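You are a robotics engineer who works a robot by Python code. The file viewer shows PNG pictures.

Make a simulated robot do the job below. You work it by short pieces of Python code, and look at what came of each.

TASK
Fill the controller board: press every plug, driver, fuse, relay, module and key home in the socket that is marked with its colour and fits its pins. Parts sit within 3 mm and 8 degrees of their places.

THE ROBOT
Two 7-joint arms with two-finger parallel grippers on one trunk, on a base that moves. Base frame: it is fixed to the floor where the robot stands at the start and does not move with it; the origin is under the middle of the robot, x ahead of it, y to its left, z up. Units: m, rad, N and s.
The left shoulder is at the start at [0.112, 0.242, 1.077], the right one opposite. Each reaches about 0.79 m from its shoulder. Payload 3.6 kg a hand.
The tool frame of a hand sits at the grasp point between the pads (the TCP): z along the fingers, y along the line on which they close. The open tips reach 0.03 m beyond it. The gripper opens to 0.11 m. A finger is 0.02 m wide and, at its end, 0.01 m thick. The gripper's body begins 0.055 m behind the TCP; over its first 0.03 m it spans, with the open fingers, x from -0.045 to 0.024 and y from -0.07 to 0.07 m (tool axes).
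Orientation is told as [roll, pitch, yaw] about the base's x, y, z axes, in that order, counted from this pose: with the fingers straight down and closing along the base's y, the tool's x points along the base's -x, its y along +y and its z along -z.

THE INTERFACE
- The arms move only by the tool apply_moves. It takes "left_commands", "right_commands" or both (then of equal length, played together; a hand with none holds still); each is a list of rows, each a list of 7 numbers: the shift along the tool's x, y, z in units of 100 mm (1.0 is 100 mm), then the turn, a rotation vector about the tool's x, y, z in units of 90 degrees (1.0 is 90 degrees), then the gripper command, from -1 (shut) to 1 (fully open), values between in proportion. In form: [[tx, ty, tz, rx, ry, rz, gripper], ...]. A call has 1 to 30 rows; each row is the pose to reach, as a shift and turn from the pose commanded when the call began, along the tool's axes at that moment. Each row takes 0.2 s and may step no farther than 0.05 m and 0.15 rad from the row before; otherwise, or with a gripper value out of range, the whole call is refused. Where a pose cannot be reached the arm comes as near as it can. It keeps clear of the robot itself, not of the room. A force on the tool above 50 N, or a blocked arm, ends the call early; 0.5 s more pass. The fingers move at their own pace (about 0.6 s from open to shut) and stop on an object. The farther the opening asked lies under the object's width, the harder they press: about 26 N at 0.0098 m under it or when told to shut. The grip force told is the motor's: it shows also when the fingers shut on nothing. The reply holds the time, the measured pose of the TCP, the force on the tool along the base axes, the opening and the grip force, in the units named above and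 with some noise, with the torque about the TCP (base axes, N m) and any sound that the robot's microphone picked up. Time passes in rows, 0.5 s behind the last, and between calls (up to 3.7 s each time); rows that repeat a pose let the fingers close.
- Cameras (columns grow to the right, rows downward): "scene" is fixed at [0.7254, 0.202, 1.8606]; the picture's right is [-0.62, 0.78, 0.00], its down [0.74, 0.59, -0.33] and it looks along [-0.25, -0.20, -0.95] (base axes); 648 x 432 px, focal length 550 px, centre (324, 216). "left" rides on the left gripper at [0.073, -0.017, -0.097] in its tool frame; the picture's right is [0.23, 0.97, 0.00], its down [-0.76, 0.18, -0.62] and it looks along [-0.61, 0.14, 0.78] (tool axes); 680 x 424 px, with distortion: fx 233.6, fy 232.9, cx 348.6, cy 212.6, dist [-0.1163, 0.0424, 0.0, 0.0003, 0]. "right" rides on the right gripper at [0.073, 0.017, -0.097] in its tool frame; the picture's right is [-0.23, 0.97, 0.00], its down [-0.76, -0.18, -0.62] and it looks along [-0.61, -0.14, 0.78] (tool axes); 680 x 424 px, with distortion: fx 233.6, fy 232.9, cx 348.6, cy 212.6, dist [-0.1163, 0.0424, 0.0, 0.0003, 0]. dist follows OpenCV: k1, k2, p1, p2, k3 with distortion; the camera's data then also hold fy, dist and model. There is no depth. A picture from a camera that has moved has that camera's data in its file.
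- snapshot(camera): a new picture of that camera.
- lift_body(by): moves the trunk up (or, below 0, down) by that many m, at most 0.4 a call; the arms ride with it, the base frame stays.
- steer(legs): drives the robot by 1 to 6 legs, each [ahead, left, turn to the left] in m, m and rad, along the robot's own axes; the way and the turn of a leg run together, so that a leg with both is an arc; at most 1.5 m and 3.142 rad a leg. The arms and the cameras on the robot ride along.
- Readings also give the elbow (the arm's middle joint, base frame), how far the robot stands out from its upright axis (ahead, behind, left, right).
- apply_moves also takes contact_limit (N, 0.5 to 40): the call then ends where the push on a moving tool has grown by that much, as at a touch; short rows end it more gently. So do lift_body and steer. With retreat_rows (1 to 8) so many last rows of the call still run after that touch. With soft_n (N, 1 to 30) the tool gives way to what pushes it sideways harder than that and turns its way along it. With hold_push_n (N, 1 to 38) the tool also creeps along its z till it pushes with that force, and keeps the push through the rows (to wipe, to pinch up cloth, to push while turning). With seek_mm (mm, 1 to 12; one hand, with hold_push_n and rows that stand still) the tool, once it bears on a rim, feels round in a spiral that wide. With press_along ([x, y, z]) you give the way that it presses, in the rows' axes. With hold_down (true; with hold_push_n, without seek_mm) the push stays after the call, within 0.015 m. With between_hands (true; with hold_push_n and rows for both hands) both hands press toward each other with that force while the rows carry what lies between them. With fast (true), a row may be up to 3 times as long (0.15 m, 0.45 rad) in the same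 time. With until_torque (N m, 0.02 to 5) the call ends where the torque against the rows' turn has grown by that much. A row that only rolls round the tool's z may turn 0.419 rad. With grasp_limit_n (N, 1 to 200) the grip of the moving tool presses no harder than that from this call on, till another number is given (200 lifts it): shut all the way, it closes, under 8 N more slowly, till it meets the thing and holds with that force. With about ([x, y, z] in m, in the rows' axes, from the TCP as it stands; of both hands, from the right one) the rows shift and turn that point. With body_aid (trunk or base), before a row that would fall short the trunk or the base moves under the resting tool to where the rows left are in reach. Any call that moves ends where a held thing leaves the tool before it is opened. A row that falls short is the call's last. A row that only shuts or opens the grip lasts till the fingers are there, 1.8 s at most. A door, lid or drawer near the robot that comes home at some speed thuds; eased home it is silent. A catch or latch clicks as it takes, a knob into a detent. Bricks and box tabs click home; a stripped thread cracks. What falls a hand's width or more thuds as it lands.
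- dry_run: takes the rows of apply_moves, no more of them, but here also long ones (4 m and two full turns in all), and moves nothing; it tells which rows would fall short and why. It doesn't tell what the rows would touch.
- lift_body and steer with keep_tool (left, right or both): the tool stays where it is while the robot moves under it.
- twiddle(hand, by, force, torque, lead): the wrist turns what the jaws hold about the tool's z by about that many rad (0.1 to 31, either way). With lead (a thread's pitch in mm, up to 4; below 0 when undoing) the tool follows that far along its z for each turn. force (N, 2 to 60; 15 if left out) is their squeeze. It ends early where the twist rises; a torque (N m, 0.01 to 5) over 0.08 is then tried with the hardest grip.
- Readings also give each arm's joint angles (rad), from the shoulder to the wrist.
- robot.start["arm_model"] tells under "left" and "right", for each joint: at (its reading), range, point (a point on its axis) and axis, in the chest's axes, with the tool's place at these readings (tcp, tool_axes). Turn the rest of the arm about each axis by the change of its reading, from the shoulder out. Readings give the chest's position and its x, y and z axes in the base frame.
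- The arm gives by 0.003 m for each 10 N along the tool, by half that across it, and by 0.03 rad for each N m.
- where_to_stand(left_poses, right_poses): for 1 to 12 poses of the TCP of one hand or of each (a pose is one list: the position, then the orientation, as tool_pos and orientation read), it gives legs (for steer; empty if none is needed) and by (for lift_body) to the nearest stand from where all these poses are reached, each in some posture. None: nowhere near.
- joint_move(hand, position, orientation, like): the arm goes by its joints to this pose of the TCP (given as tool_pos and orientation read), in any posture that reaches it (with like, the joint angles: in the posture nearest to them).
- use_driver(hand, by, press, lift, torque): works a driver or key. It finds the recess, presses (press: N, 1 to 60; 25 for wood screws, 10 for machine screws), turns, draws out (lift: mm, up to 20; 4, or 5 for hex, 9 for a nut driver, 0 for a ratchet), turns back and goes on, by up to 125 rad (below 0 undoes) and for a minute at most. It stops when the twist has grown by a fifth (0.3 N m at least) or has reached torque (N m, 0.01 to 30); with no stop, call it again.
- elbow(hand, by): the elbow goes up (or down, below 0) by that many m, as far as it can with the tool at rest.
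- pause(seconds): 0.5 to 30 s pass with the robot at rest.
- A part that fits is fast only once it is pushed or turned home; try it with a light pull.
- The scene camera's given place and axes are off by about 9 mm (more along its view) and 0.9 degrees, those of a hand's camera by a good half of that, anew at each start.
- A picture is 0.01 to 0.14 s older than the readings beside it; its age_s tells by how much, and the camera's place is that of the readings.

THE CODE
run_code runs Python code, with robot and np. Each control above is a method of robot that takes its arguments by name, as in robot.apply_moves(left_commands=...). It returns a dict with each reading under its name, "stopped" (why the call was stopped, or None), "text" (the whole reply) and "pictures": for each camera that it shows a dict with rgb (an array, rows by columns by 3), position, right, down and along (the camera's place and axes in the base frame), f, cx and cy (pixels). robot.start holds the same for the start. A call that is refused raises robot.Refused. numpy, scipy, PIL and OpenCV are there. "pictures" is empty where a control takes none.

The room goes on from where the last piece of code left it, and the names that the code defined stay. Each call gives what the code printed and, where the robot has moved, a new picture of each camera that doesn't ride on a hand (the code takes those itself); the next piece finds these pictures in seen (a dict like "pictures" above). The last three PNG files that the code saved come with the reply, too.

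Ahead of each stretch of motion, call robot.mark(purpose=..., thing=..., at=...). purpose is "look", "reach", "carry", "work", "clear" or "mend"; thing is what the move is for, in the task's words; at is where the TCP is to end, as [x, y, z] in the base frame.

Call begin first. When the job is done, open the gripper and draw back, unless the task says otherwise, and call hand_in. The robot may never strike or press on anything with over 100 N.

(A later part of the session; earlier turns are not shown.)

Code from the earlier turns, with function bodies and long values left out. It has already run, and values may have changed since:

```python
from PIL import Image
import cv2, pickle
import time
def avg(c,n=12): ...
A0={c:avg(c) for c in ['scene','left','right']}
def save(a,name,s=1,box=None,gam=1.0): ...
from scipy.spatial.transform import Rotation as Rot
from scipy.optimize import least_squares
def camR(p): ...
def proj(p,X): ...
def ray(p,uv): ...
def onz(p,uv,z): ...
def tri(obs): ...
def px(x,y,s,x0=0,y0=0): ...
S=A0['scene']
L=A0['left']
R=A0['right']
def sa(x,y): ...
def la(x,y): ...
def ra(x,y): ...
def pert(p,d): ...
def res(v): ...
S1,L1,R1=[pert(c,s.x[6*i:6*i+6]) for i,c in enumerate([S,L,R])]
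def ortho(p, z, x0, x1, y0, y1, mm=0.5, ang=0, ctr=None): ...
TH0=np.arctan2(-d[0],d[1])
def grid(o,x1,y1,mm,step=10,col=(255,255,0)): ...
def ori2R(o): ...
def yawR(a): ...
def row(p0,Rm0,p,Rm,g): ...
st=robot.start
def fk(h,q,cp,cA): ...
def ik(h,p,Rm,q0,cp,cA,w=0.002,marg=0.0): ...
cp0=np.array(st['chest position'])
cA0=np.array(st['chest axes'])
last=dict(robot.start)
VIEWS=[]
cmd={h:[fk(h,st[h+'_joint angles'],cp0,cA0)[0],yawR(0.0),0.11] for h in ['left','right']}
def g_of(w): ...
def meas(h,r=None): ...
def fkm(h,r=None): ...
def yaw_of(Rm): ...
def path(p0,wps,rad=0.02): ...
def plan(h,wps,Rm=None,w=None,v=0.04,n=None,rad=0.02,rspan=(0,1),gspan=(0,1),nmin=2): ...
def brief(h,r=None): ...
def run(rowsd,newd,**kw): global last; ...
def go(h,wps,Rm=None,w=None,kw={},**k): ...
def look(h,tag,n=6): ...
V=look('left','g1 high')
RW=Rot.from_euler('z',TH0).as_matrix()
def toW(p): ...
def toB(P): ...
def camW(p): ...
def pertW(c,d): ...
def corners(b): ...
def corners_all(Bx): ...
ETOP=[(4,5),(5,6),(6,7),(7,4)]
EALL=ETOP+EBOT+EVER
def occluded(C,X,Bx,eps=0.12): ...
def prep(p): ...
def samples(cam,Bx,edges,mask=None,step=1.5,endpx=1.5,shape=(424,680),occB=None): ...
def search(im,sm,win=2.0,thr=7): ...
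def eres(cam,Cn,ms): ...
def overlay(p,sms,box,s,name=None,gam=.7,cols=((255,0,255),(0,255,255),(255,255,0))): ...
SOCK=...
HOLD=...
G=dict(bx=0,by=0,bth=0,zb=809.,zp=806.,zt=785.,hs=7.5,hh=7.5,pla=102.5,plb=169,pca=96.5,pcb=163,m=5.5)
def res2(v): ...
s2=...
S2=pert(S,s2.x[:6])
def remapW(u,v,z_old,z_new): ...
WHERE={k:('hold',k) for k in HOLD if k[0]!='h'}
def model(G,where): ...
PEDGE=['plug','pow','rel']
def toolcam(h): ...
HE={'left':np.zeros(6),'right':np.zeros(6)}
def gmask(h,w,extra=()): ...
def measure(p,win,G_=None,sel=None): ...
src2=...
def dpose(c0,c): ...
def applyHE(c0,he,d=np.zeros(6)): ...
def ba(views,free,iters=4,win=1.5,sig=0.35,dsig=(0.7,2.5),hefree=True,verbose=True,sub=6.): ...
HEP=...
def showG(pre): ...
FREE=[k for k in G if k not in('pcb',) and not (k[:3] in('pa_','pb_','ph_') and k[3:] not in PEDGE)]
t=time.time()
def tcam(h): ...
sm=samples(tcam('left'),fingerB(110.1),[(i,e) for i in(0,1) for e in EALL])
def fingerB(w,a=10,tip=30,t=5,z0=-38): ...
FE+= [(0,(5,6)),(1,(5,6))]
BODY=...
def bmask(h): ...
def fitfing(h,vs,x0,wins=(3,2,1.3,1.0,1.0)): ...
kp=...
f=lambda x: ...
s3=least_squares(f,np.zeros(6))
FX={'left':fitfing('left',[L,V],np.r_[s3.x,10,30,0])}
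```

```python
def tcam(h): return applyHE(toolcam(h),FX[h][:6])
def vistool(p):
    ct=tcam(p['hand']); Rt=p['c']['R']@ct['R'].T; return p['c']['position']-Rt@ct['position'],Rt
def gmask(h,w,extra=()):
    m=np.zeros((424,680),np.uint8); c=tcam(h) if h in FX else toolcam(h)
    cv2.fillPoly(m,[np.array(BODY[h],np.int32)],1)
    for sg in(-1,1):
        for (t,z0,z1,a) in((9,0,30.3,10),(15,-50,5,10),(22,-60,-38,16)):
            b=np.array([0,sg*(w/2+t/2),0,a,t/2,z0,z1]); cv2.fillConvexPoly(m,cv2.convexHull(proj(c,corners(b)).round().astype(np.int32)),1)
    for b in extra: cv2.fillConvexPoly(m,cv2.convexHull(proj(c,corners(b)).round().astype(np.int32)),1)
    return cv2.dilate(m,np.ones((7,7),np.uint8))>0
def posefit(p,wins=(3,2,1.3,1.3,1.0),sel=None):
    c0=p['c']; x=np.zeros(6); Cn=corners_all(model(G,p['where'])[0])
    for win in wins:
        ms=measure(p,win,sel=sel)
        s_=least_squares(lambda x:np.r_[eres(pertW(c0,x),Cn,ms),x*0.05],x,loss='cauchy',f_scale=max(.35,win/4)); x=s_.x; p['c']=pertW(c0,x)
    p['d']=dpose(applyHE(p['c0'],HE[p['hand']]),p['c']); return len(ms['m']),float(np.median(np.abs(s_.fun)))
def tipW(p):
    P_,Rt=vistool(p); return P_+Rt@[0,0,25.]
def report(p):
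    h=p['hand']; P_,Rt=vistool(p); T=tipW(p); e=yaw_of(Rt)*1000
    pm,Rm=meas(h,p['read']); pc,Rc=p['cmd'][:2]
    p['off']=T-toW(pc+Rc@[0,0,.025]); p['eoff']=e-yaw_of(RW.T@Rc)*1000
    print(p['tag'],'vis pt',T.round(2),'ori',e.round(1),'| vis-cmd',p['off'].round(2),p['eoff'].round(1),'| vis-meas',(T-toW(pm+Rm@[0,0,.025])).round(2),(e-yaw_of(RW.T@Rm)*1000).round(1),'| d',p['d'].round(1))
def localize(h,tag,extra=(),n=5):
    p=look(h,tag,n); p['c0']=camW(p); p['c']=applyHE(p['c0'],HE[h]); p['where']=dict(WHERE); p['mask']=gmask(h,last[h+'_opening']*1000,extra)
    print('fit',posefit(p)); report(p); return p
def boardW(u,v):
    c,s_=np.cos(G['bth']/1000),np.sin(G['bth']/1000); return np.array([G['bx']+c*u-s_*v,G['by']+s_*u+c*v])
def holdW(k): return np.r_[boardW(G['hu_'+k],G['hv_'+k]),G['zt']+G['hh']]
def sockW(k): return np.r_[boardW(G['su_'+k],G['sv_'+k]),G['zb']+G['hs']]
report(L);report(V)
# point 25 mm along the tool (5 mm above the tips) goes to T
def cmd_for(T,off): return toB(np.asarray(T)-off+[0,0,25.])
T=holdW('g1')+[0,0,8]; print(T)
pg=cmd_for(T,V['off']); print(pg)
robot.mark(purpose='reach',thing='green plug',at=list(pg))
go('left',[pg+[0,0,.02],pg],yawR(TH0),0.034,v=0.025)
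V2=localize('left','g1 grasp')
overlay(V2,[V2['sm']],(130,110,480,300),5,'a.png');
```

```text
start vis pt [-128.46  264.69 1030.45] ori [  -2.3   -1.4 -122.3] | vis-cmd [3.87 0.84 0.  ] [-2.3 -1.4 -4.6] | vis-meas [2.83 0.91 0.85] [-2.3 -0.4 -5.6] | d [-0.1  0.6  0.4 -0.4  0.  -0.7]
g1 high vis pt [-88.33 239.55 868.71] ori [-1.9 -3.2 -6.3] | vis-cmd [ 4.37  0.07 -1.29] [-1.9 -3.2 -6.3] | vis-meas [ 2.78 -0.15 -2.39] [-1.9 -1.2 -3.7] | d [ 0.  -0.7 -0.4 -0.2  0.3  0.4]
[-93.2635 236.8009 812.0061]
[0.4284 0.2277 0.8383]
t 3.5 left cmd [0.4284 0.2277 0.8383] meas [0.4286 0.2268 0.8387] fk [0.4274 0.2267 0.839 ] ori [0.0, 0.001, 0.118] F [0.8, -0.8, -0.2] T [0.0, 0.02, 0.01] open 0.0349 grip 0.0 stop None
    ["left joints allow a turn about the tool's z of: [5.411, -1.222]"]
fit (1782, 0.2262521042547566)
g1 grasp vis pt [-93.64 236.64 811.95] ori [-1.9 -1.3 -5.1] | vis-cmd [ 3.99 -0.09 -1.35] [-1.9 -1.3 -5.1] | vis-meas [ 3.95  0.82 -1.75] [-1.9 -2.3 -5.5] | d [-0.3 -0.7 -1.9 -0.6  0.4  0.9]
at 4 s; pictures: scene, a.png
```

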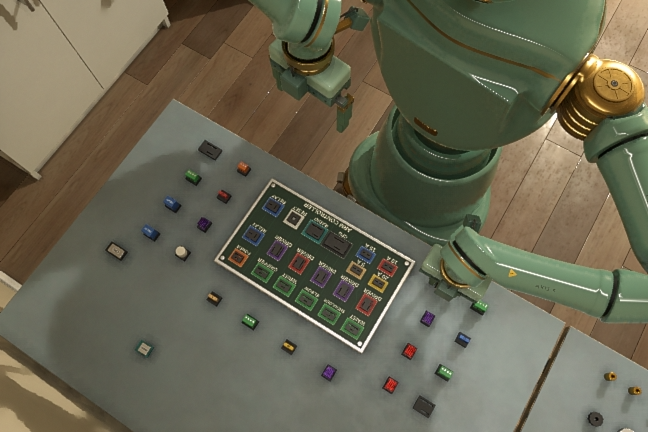

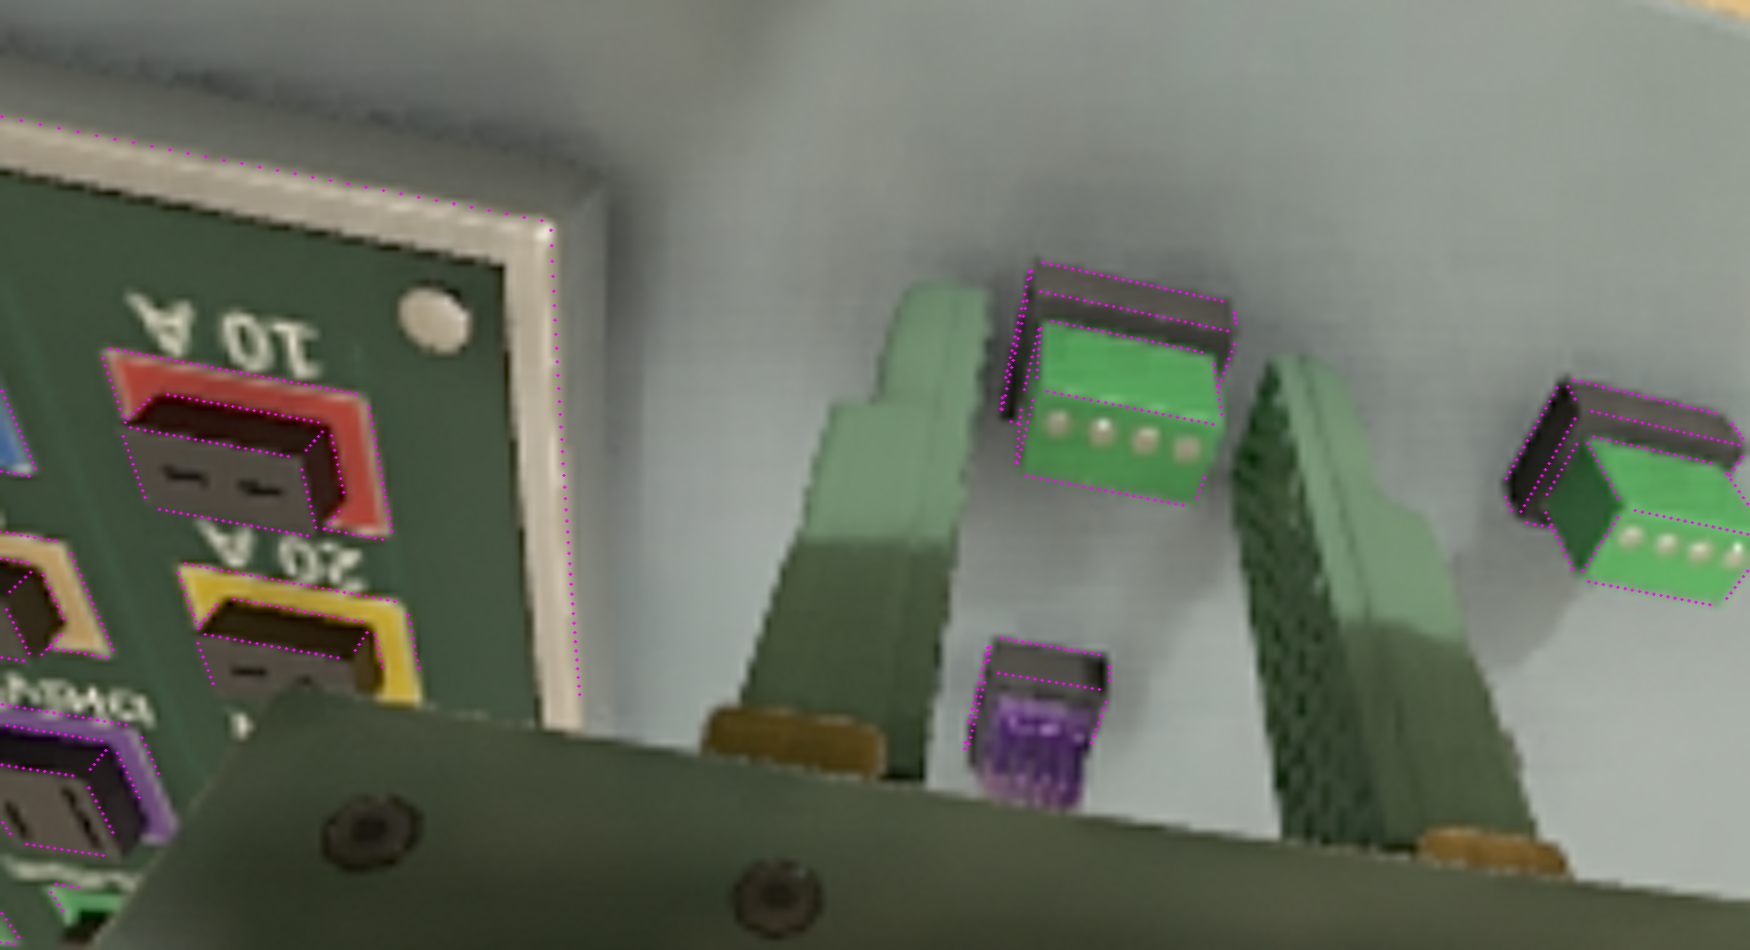

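```python
def cam_from_cmd(h,pc,Rc):
    c=dict(toolcam(h)); Rw=RW.T@Rc; c['position']=toW(pc)+Rw@c['position']; c['R']=Rw@c['R']; return c
for h in('left','right'):
    vs=[p for p in VIEWS if p['hand']==h]
    for p in vs: p['c0']=cam_from_cmd(h,*p['cmd'][:2]); p['mask']=gmask(h,p['read'][h+'_opening']*1000)
    d=dpose(vs[-1]['c0'],vs[-1]['c']); HE[h]=np.r_[vs[-1]['c0']['R'].T@d[:3],d[3:]]
    for p in vs: p['d']=dpose(applyHE(p['c0'],HE[h]),p['c'])
cov=ba(VIEWS,FREE,6,1.3,dsig=(0.5,2.))
print(HE,[p['d'].round(1) for p in VIEWS]); showG(('b','z','hs','hh','pl','pc','m')); showG(('sa','sb','ha','hb','pa','pb','ph'))
FX['left']=fitfing('left',[L,V,V2],FX['left'],(1.3,1,1))
for p in(L,V,V2): report(p)
print(holdW('g1'))
def localize(h,tag,extra=(),n=5,pred=None):
    prev=[q for q in VIEWS if q['hand']==h][-1]
    p=look(h,tag,n); p['c0']=cam_from_cmd(h,*cmd[h][:2]); p['c']=applyHE(p['c0'],HE[h],prev['d']) if pred is None else pred(p); p['where']=dict(WHERE); p['mask']=gmask(h,last[h+'_opening']*1000,extra)
    print('fit',posefit(p),end=' '); report(p); return p
```

```text
[(2938, 0.126), (2175, 0.31), (2300, 0.251), (2736, 0.263), (2222, 0.27)] step 0.172
{'left': array([-2.6456, -2.6658, -0.6756, -3.4801,  2.3983, -2.0325]), 'right': array([ 1.9522,  1.9162, -1.5886, -3.2706,  1.7504,  1.7581]), 'scene': array([ -1.4756,  -1.5551,  14.1253,  -8.853 , -21.2358,   3.6513])} [array([-0., -0., -0., -0., -0.,  0.]), array([-0.2,  0.7,  0.5, -0.6,  0.1, -1. ]), array([ 0. ,  0. ,  0.1, -0.4,  0.2,  0.2]), array([ 0.1, -0.3, -0.4, -1.6, -0.3,  0.5]), array([ 0.1, -0.4, -0.1,  1.9,  0.5,  0.2])]
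{'bx': -4.73, 'by': 1.96, 'bth': -0.64, 'zb': 815.99, 'zp': 812.65, 'zt': 796.01, 'hs': 7.39, 'hh': 8.31, 'pla': 100.96, 'plb': 166.67, 'pca': 95.26, 'pcb': 160.0, 'm': 5.7}
{'sa_plug': 7.77, 'sb_plug': 12.95, 'ha_plug': 9.92, 'hb_plug': 13.43, 'sa_pow': 7.75, 'sb_pow': 10.33, 'ha_pow': 10.02, 'hb_pow': 10.34, 'sa_drv': 11.58, 'sb_drv': 9.22, 'ha_drv': 12.29, 'hb_drv': 10.07, 'sa_rel': 9.69, 'sb_rel': 12.9, 'ha_rel': 9.9, 'hb_rel': 12.25, 'sa_fuse': 6.39, 'sb_fuse': 10.9, 'ha_fuse': 9.91, 'hb_fuse': 11.39, 'sa_cpu': 12.7, 'sb_cpu': 21.57, 'ha_cpu': 12.74, 'hb_cpu': 21.76, 'sa_radio': 12.33, 'sb_radio': 15.79, 'ha_radio': 13.1, 'hb_radio': 16.28, 'sa_key': 9.94, 'sb_key': 10.32, 'ha_key': 10.85, 'hb_key': 12.51, 'pa_plug': 6.18, 'pb_plug': 11.18, 'ph_plug': 16.22, 'pa_pow': 6.54, 'pb_pow': 8.69, 'ph_pow': 15.99, 'pa_drv': 10.0, 'pb_drv': 7.6, 'ph_drv': 18.0, 'pa_rel': 7.82, 'pb_rel': 10.51, 'ph_rel': 22.62, 'pa_fuse': 3.0, 'pb_fuse': 9.5, 'ph_fuse': 16.0, 'pa_key': 9.0, 'pb_key': 9.0, 'ph_key': 16.0}
[-3.841  -4.1025 -3.3617 -2.6758  7.9454 -5.905   9.6281 30.0118  0.8662] [0.1841 0.9475 1.124  2.5485 1.3756 1.1699 0.0529 1.4053 0.1044]
start vis pt [-129.63  265.29 1029.8 ] ori [  -2.1   -2.  -123.3] | vis-cmd [ 2.7   1.44 -0.65] [-2.1 -2.  -5.7] | vis-meas [1.66 1.52 0.2 ] [-2.1 -1.  -6.7] | d [-0.2  0.7  0.5 -0.6  0.1 -1. ]
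g1 high vis pt [-89.65 240.28 868.61] ori [-1.2 -2.8 -7.1] | vis-cmd [ 3.05  0.81 -1.39] [-1.2 -2.8 -7.1] | vis-meas [ 1.46  0.59 -2.49] [-1.2 -0.8 -4.4] | d [ 0.1 -0.3 -0.4 -1.6 -0.3  0.5]
g1 grasp vis pt [-94.99 237.41 811.89] ori [-1.6  0.7 -6.4] | vis-cmd [ 2.64  0.68 -1.41] [-1.6  0.7 -6.4] | vis-meas [ 2.6   1.58 -1.81] [-1.6 -0.3 -6.7] | d [ 0.1 -0.4 -0.1  1.9  0.5  0.2]
[-94.7557 237.4097 804.3249]
at 4 s; pictures: none, as the robot has not moved
```

```python
def grip(h,w,shift=(0,0,0),Rm=None,n=3,kw={}):
    rows,new=plan(h,[cmd[h][0]+np.array(shift)],Rm,w,n=n); return run({h:rows},{h:new},**kw)
robot.mark(purpose='reach',thing='green plug',at=list(cmd['left'][0]))
grip('left',0.010,n=3)
V3=localize('left','g1 closed')
overlay(V3,[V3['sm']],(280,140,420,260),12,'a.png');
```

```text
t 5.0 left cmd [0.4284 0.2277 0.8383] meas [0.4287 0.2272 0.8388] fk [0.4278 0.2277 0.8389] ori [0.0, 0.001, 0.118] F [0.7, 0.3, 2.0] T [-0.01, -0.03, -0.01] open 0.0214 grip 25.8 stop None
    ["left joints allow a turn about the tool's z of: [5.411, -1.222]"]
fit (1975, 0.21996604927480143) g1 closed vis pt [-94.84 237.76 812.09] ori [-1.7  1.4 -5.7] | vis-cmd [ 2.79  1.03 -1.21] [-1.7  1.4 -5.7] | vis-meas [ 2.6   1.55 -1.71] [-1.7  0.4 -6.1] | d [ 0.4 -0.1  0.1  2.5  1.  -0.2]
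at 5 s; pictures: scene, a.png
```

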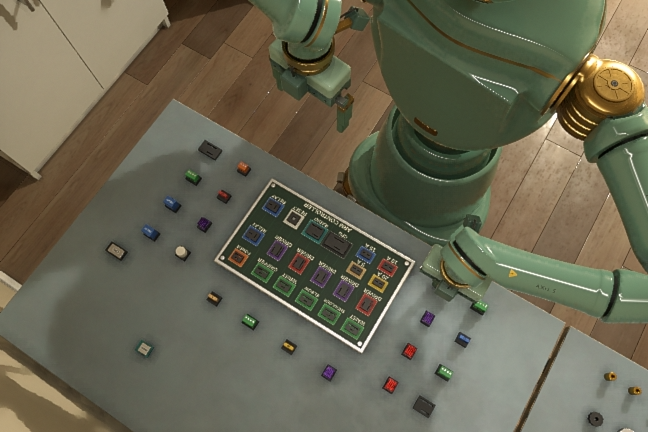

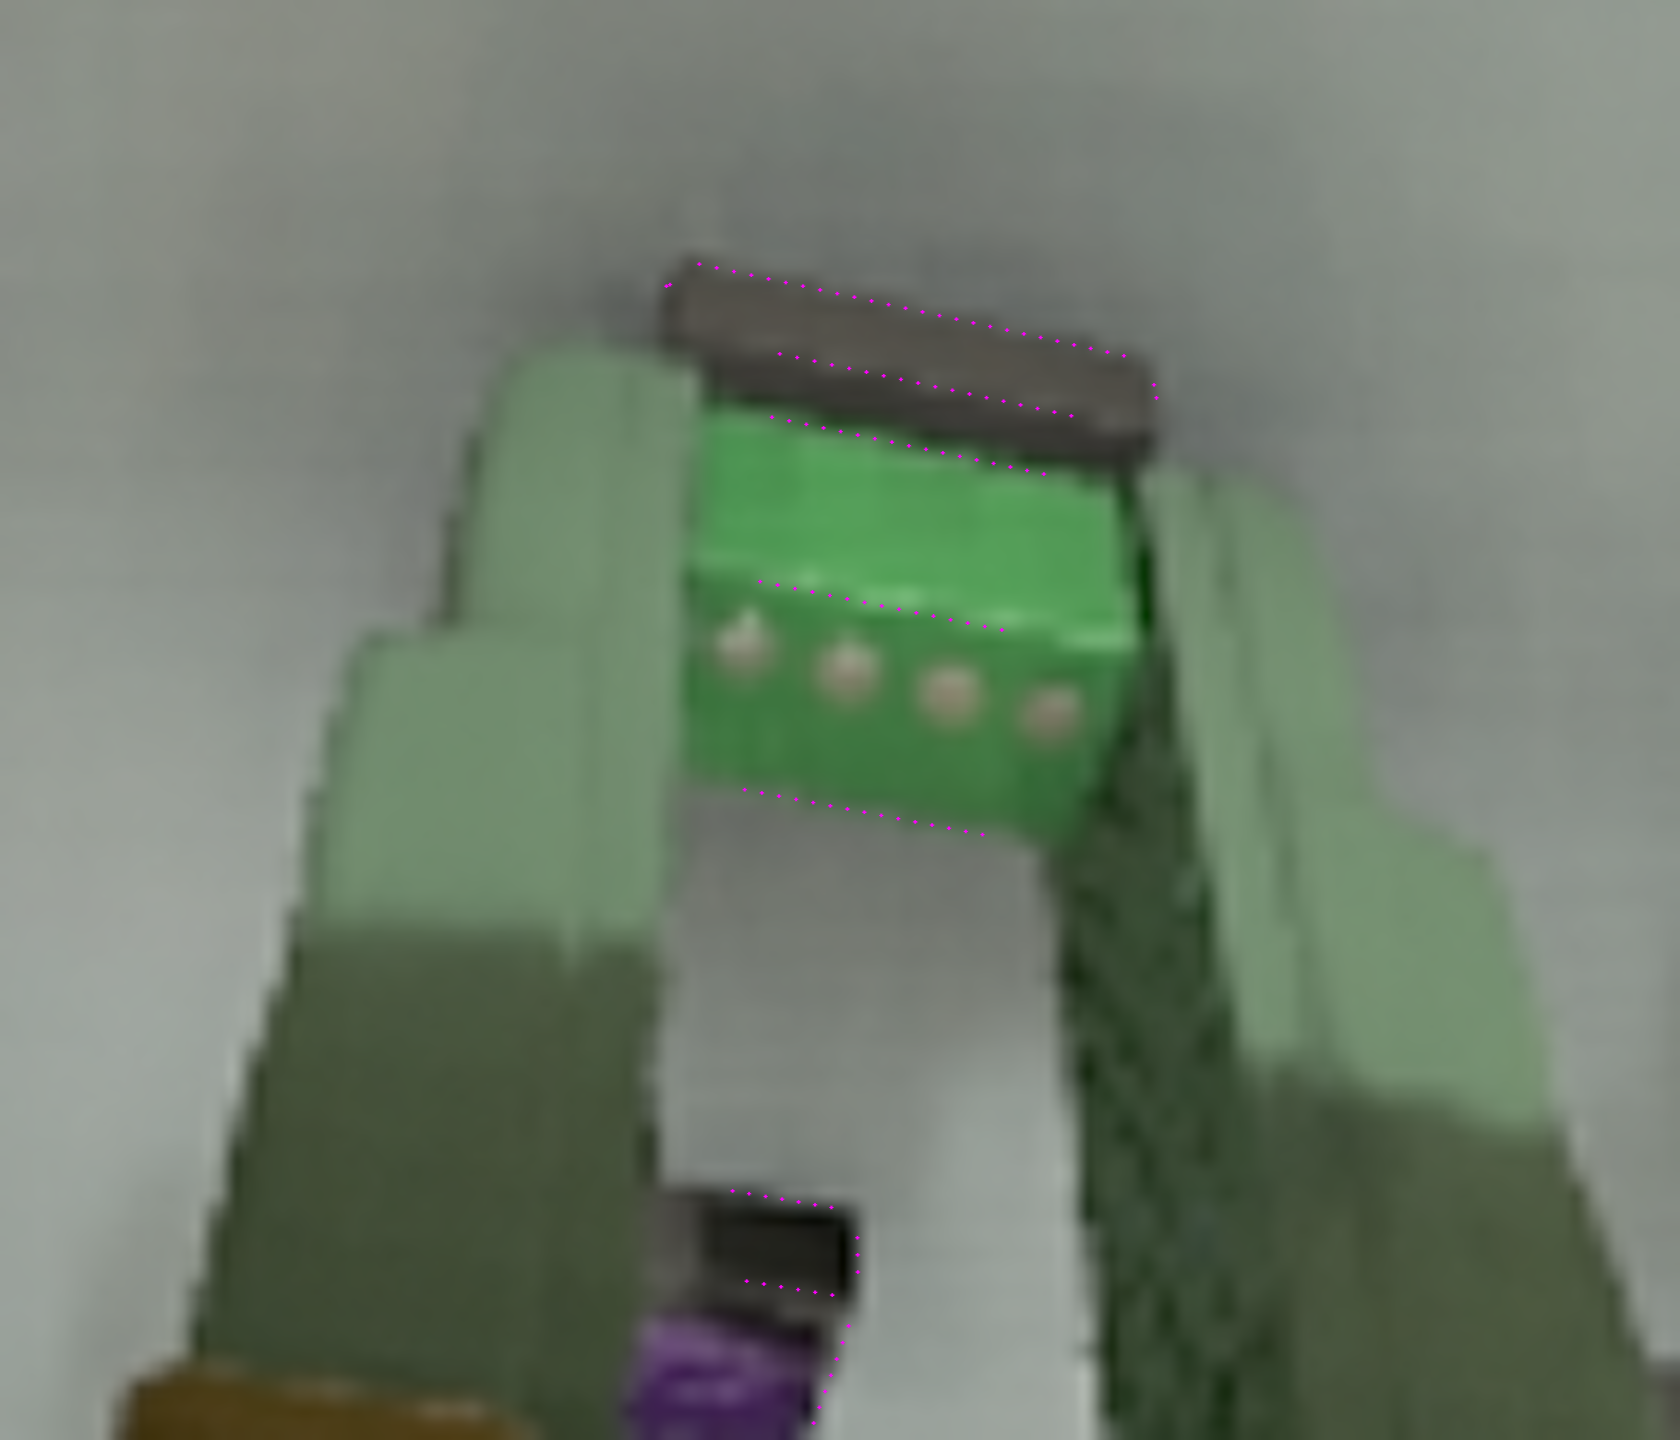

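```python
def inhand(p,ref):
    P_,Rt=vistool(p); return Rt.T@(ref-P_)
def cmd_part(p,ih,target,Rnew=None):
    # command that brings the part's point ih (tool frame) to target (W), from the offset seen in view p
    P_,Rt=vistool(p); pc,Rc=p['cmd'][:2]; Rnew=Rc if Rnew is None else Rnew
    dR=RW.T@Rnew@Rc.T@RW
    now=P_+Rt@ih; now_cmd=toW(pc)+RW.T@Rc@ih
    return toB(target-(now-now_cmd)-RW.T@Rnew@ih)
ih=inhand(V3,holdW('g1')); print(ih)
RL=yawR(TH0+0.003)
ph=cmd_part(V3,ih,sockW('waist')+[0,0,13],RL); print(ph)
p0=cmd['left'][0]; zc=0.892
robot.mark(purpose='carry',thing='green plug',at=list(ph-[0,0,.013]))
WHERE['g1']=('hand','left')
go('left',[[p0[0],p0[1],zc],[ph[0],ph[1],zc],ph],RL,v=0.03,rad=0.015,rspan=(.3,.8))
def partbox(kd,ih,grow=0): return np.array([ih[0],ih[1],0,G['pa_'+kd]+grow,G['pb_'+kd]+grow,ih[2]-G['ph_'+kd]-grow,ih[2]+grow])
V4=localize('left','g1 hover',[partbox('plug',ih)])
sm=samples(tcam('left'),np.array([partbox('plug',ih)]),[(0,e) for e in EALL])
overlay(V4,[V4['sm'],sm],(280,120,420,240),12,'a.png');overlay(V4,[V4['sm'],sm],(0,0,680,424),2.7,'b.png');
```

```text
[-0.0943 -0.3381 32.7641]
[0.6026 0.1409 0.8703]
t 8.2 left cmd [0.6026 0.1409 0.8703] meas [0.6049 0.1409 0.8707] fk [0.6027 0.1413 0.872 ] ori [0.0, 0.001, 0.118] F [0.1, 0.0, 0.1] T [-0.01, 0.02, 0.0] open 0.0214 grip 25.8 stop None
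    ["left joints allow a turn about the tool's z of: [5.061, -1.92]"]
fit (3158, 0.24249719030072542) g1 hover vis pt [ 69.57 129.8  844.43] ori [-2.3  2.4 -6.4] | vis-cmd [ 4.41 -0.25 -0.92] [-2.3  2.4 -9.4] | vis-meas [ 2.16 -0.02 -1.27] [-2.3  1.4 -6.8] | d [ 2.1 -1.1  0.5  3.7 -1.6  2.5]
at 8 s; pictures: scene, a.png, b.png
```

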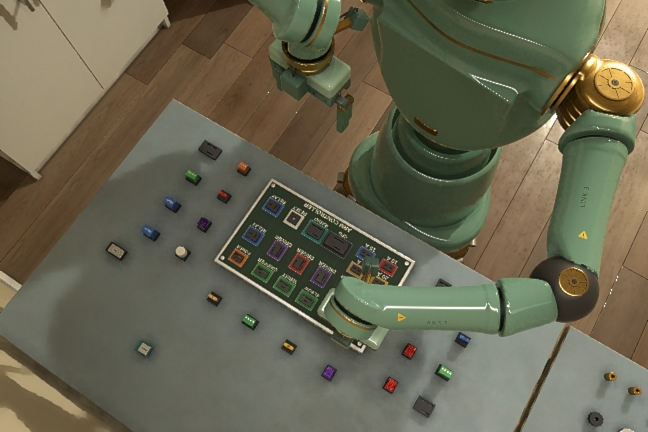

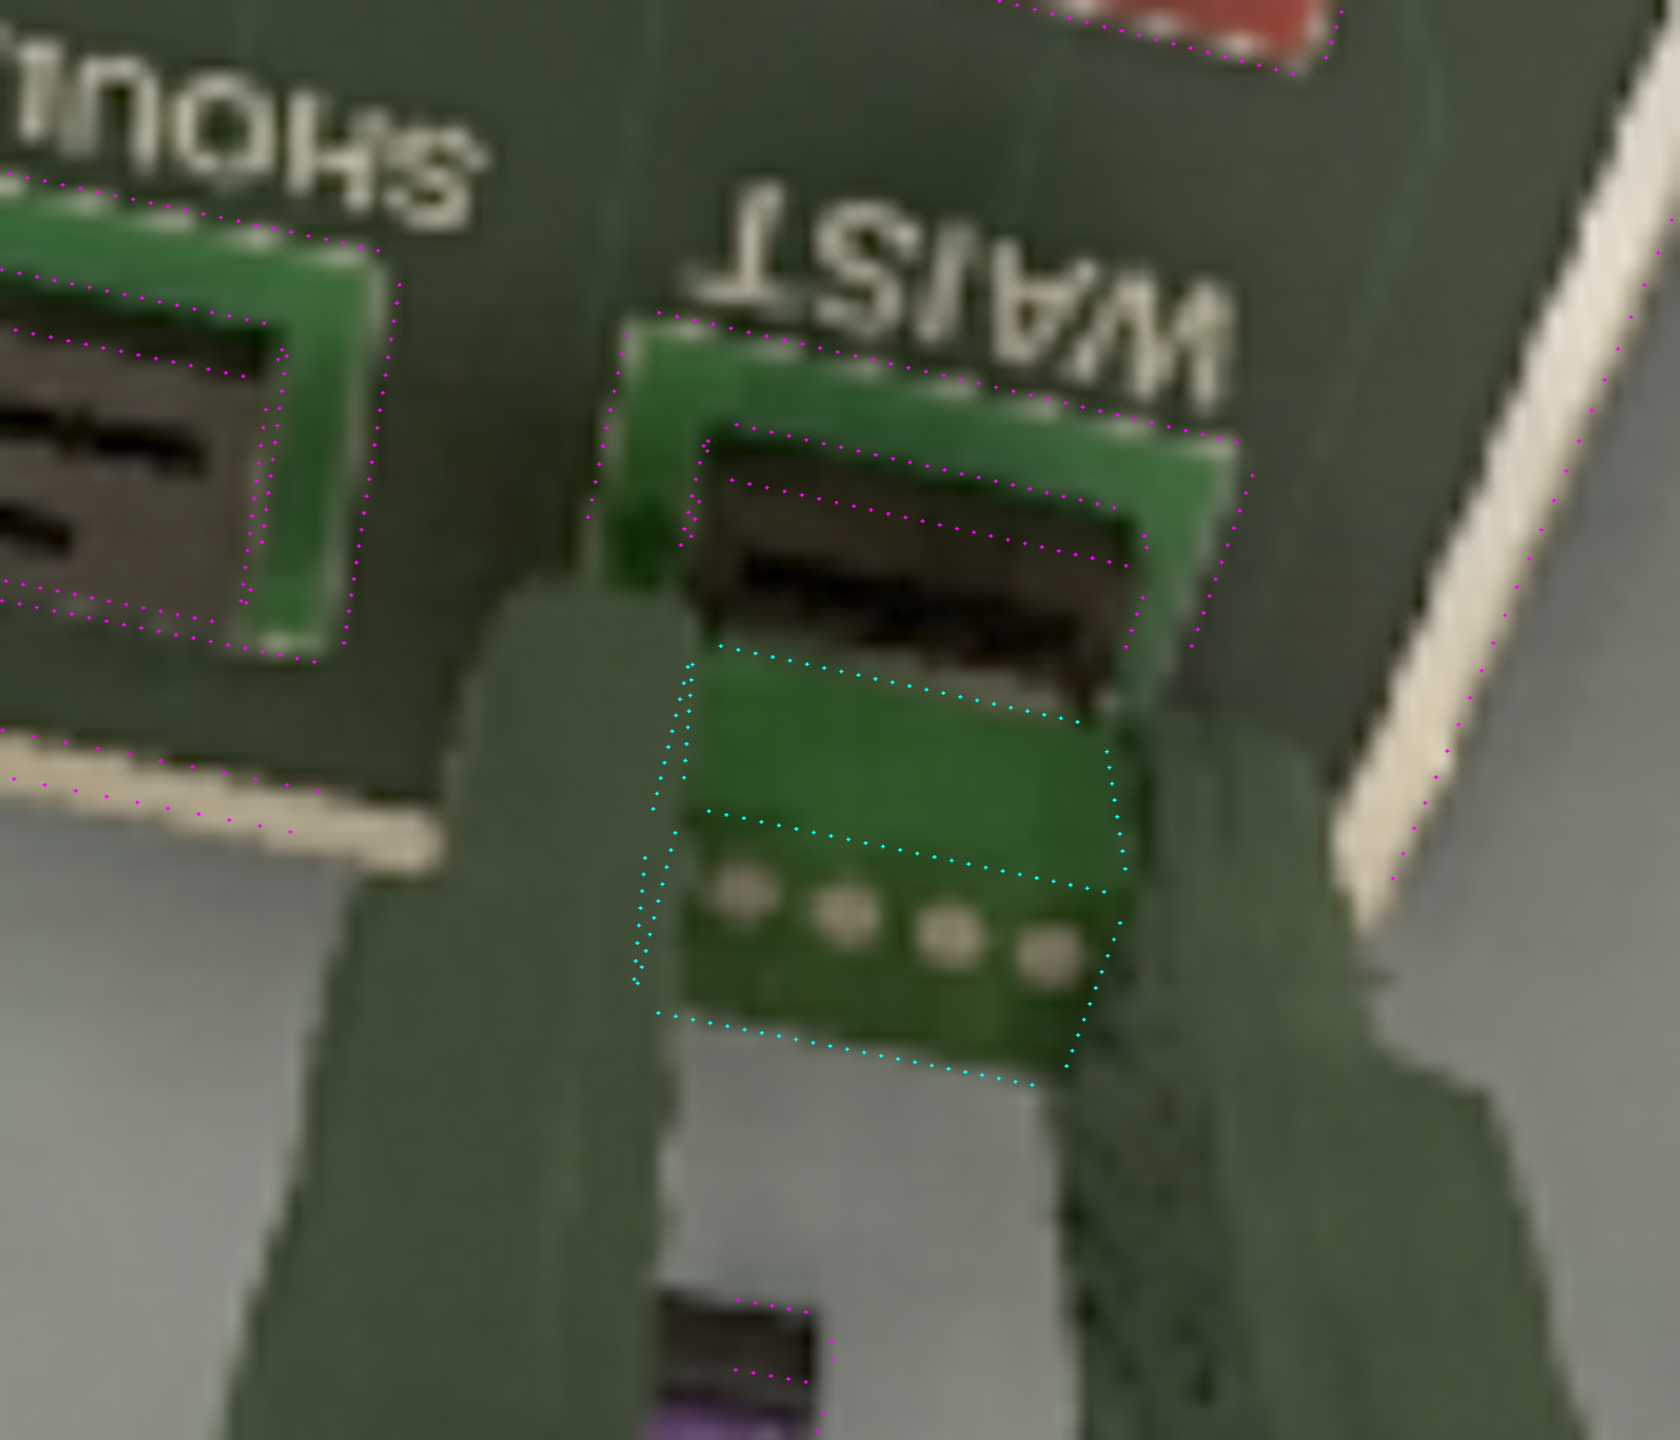

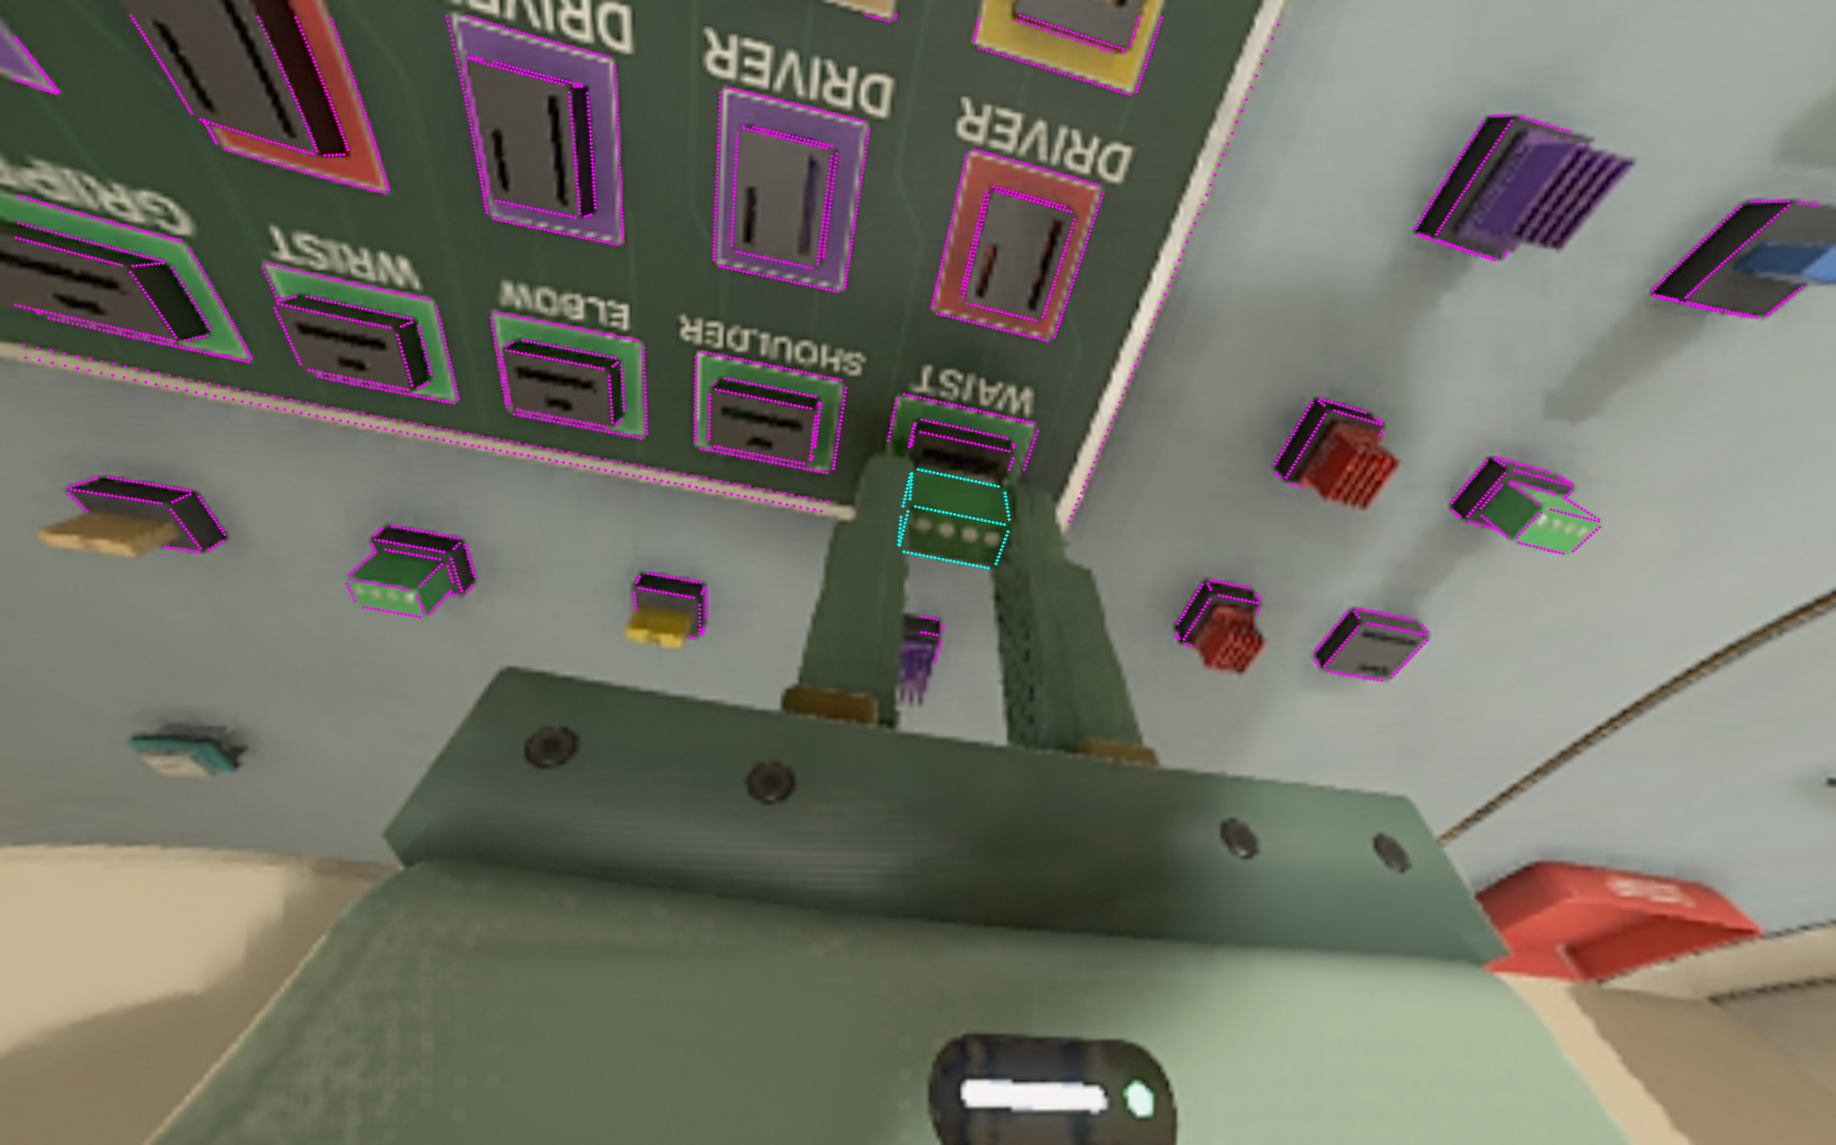

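```python
src3=r'''
INTR={'left':np.zeros(6),'right':np.zeros(6),'scene':np.zeros(6)}
def withI(c,h,x=None):
    x=INTR[h] if x is None else x; b=A0[h]; q=dict(c)
    q['f']=b['f']+x[0]; q['fy']=b.get('fy',b['f'])+x[0]+x[1]; q['cx']=b['cx']+x[2]; q['cy']=b['cy']+x[3]
    if 'dist' in b: q['dist']=b['dist']+np.array([x[4]/100,x[5]/100,0,0,0])
    return q
ISIG={'left':np.array([2,.7,2,2,1,.5]),'right':np.array([2,.7,2,2,1,.5]),'scene':np.array([3,.01,2,2,.001,.001])}
def ba(views,free,iters=4,win=1.5,sig=0.35,dsig=(0.8,3.),verbose=True,sub=6.,intr=True):
    G0=dict(G)
    for it in range(iters):
        hs=['scene','left','right']; nG=len(free); n=nG+36+6*len(views); Hh=np.zeros((n,n)); gg=np.zeros(n); cache={}; stats=[]
        for vi,p in enumerate(views):
            h=p['hand']; mk=lambda he,d,xi: withI(applyHE(p['c0'],he,d),h,xi); p['c']=mk(HE[h],p['d'],INTR[h])
            ms=measure(p,win); key=str(sorted(p['where'].items()))
            if key not in cache:
                C0=corners_all(model(G,p['where'])[0]); D=[]
                for k in free:
                    G2=dict(G); G2[k]+=.01; D.append((corners_all(model(G2,p['where'])[0])-C0)/.01)
                cache[key]=(C0,np.array(D))
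            C0,D=cache[key]
            X=C0[ms['bi'],ms['a']]*(1-ms['t'])+C0[ms['bi'],ms['b']]*ms['t']
            f=lambda c,X:((proj(c,X)-ms['m'])*ms['n']).sum(1)
            r=f(p['c'],X); J=np.zeros((len(r),nG+18))
            if nG:
                JX=np.stack([(f(p['c'],X+e*.01)-r)/.01 for e in np.eye(3)],1)
                dX=D[:,ms['bi'],ms['a']]*(1-ms['t'])+D[:,ms['bi'],ms['b']]*ms['t']; J[:,:nG]=np.einsum('gnk,nk->ng',dX,JX)
            o=nG+12*hs.index(h); o2=nG+36+6*vi; ix=np.r_[0:nG,o:o+12,o2:o2+6]
            for j,e in enumerate(np.eye(6)*.01):
                J[:,nG+j]=(f(mk(HE[h]+e,p['d'],INTR[h]),X)-r)/.01; J[:,nG+6+j]=(f(mk(HE[h],p['d'],INTR[h]+e),X)-r)/.01; J[:,nG+12+j]=(f(mk(HE[h],p['d']+e,INTR[h]),X)-r)/.01
            w=ms['w']**2/(1+(r/sig)**2)/sig**2/sub
            Hh[np.ix_(ix,ix)]+=J.T@(J*w[:,None]); gg[ix]+=J.T@(w*r); stats.append(round(float(np.median(np.abs(r))),3)); ms['r']=r
            sg=np.repeat(p.get('dsig',dsig if h!='scene' else (.01,.01)),3); ii=np.arange(o2,o2+6); Hh[ii,ii]+=1/sg**2; gg[ii]+=p['d']/sg**2
        for j,k in enumerate(free): Hh[j,j]+=1/3.**2; gg[j]+=(G[k]-G0[k])/3.**2
        for j,h in enumerate(hs):
            mu,Hp=HEP[h]; ii=np.arange(nG+12*j,nG+12*j+6); Hh[np.ix_(ii,ii)]+=Hp; gg[ii]+=Hp@(HE[h]-mu)
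            ii=ii+6
            if intr: Hh[ii,ii]+=1/ISIG[h]**2; gg[ii]+=INTR[h]/ISIG[h]**2
            else: Hh[ii,ii]+=1e10
        dx=-np.linalg.solve(Hh,gg)
        for j,k in enumerate(free): G[k]+=dx[j]
        for j,h in enumerate(hs): HE[h]=HE[h]+dx[nG+12*j:nG+12*j+6]; INTR[h]=INTR[h]+dx[nG+12*j+6:nG+12*j+12]
        for vi,p in enumerate(views): p['d']=p['d']+dx[nG+36+6*vi:nG+42+6*vi]; p['c']=withI(applyHE(p['c0'],HE[p['hand']],p['d']),p['hand'])
    if verbose: print(stats,'step',np.abs(dx).max().round(3))
    return np.linalg.inv(Hh)
'''
exec(src3)
Gsave=dict(G)
cov=ba([S,L,R,V,V2,V4],FREE,8,1.5); cov=ba([S,L,R,V,V2,V4],FREE,6,1.2)
print(HE,INTR,[p['d'].round(1) for p in VIEWS]); print(np.sqrt(np.diag(cov))[len(FREE):len(FREE)+36].reshape(6,6)); showG(('b','z','hs','hh','pl','pc','m')); showG(('sa','sb','ha','hb','pa','pb','ph')); showG(('su','sv'))
overlay(V4,[V4['sm'],sm],(180,40,420,220),7.5,'a.png');
def resmap(p,name,s=2.7):
    a=overlay(p,[],(0,0,680,424),s); ms=p['ms']; r=ms['r']
    for q,n_,rr in zip(ms['m'],ms['n'],r):
        c=(q+.5)*s-.5; v=-n_*rr; col=(int(np.clip(128+v[0]*200,0,255)),int(np.clip(128+v[1]*200,0,255)),128); cv2.circle(a,(int(c[0]),int(c[1])),2,col,-1)
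    Image.fromarray(a).save(name)
resmap(V4,'b.png')
```

```text
[0.14, 0.324, 0.261, 0.275, 0.271, 0.249] step 0.328
[0.132, 0.295, 0.244, 0.265, 0.261, 0.235] step 0.038
{'left': array([-2.5162, -2.502 , -0.6226, -0.3229,  0.4815, -0.6572]), 'right': array([ 2.5244,  0.6168, -1.1694, -0.7586,  0.0898,  2.2379]), 'scene': array([ -4.6934,   3.8058,  10.2856,  -3.2349, -15.2396,   3.0034])} {'left': array([ 0.0372,  0.1309, -0.8897, -0.7912,  0.0201,  0.0474]), 'right': array([-0.2401, -0.0232, -0.7684, -0.7756, -0.0079, -0.0419]), 'scene': array([ 2.35  , -0.    ,  0.8418, -0.2952,  0.    ,  0.    ])} [array([ 0., -0., -0., -0., -0.,  0.]), array([-0.3,  0.5,  0.1, -0.1,  0.4, -1.3]), array([ 0. ,  0.2,  0.1, -0.2,  0. ,  0.6]), array([-0.4, -0.1, -0.6, -2.6,  0.1, -0.1]), array([-0.3, -0.1, -0.1,  0.9,  0.8, -0.6]), array([ 0.4, -0.1,  0.1,  2.5,  1. , -0.2]), array([ 0.9, -0.4,  0.4,  1.7, -1.1,  1.9])]
[[3.8057 3.6822 5.0248 3.7187 3.3519 2.1265]
 [2.4684 0.01   1.669  1.6573 0.001  0.001 ]
 [1.7675 1.648  1.6244 2.4165 2.0689 2.1595]
 [0.614  0.3696 0.3081 0.5786 0.1169 0.0643]
 [1.9146 1.9707 2.1443 4.026  3.8059 3.0506]
 [1.0067 0.5193 0.9956 0.9637 0.2271 0.1241]]
{'bx': -5.47, 'by': 3.48, 'bth': -1.23, 'zb': 816.51, 'zp': 813.82, 'zt': 796.58, 'hs': 7.42, 'hh': 8.28, 'pla': 101.06, 'plb': 166.17, 'pca': 95.18, 'pcb': 160.0, 'm': 5.59}
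{'sa_plug': 7.82, 'sb_plug': 12.78, 'ha_plug': 9.88, 'hb_plug': 13.34, 'sa_pow': 7.83, 'sb_pow': 10.42, 'ha_pow': 9.88, 'hb_pow': 10.33, 'sa_drv': 11.52, 'sb_drv': 9.08, 'ha_drv': 12.19, 'hb_drv': 9.99, 'sa_rel': 9.77, 'sb_rel': 12.94, 'ha_rel': 9.88, 'hb_rel': 12.58, 'sa_fuse': 6.32, 'sb_fuse': 10.95, 'ha_fuse': 9.93, 'hb_fuse': 11.5, 'sa_cpu': 12.71, 'sb_cpu': 21.52, 'ha_cpu': 12.68, 'hb_cpu': 21.69, 'sa_radio': 12.35, 'sb_radio': 15.74, 'ha_radio': 13.02, 'hb_radio': 16.01, 'sa_key': 9.99, 'sb_key': 10.34, 'ha_key': 10.76, 'hb_key': 12.62, 'pa_plug': 6.17, 'pb_plug': 11.15, 'ph_plug': 16.08, 'pa_pow': 6.52, 'pb_pow': 8.71, 'ph_pow': 15.97, 'pa_drv': 10.0, 'pb_drv': 7.6, 'ph_drv': 18.0, 'pa_rel': 7.68, 'pb_rel': 10.82, 'ph_rel': 22.34, 'pa_fuse': 3.0, 'pb_fuse': 9.5, 'ph_fuse': 16.0, 'pa_key': 9.0, 'pb_key': 9.0, 'ph_key': 16.0}
{'su_waist': 72.52, 'sv_waist': 128.29, 'su_shoulder': 72.52, 'sv_shoulder': 78.16, 'su_elbow': 72.5, 'sv_elbow': 28.16, 'su_wrist': 72.52, 'sv_wrist': -22.0, 'su_gripper': 72.45, 'sv_gripper': -72.04, 'su_power': 72.58, 'sv_power': -128.38, 'su_d1': 20.4, 'sv_d1': 128.3, 'su_d2': 20.44, 'sv_d2': 78.33, 'su_d3': 20.44, 'sv_d3': 28.19, 'su_d4': 20.47, 'sv_d4': -21.91, 'su_d5': 20.39, 'sv_d5': -71.93, 'su_rel1': 20.33, 'sv_rel1': -128.37, 'su_rel2': -49.66, 'sv_rel2': -128.37, 'su_f20': -25.82, 'sv_f20': 126.49, 'su_f5': -25.74, 'sv_f5': 78.11, 'su_f10': -61.94, 'sv_f10': 126.42, 'su_f15': -61.91, 'sv_f15': 78.16, 'su_cpu': -49.81, 'sv_cpu': 20.26, 'su_radio': -49.96, 'sv_radio': -30.34, 'su_reset': -49.59, 'sv_reset': -79.21}
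at 8 s; pictures: a.png, b.png
```

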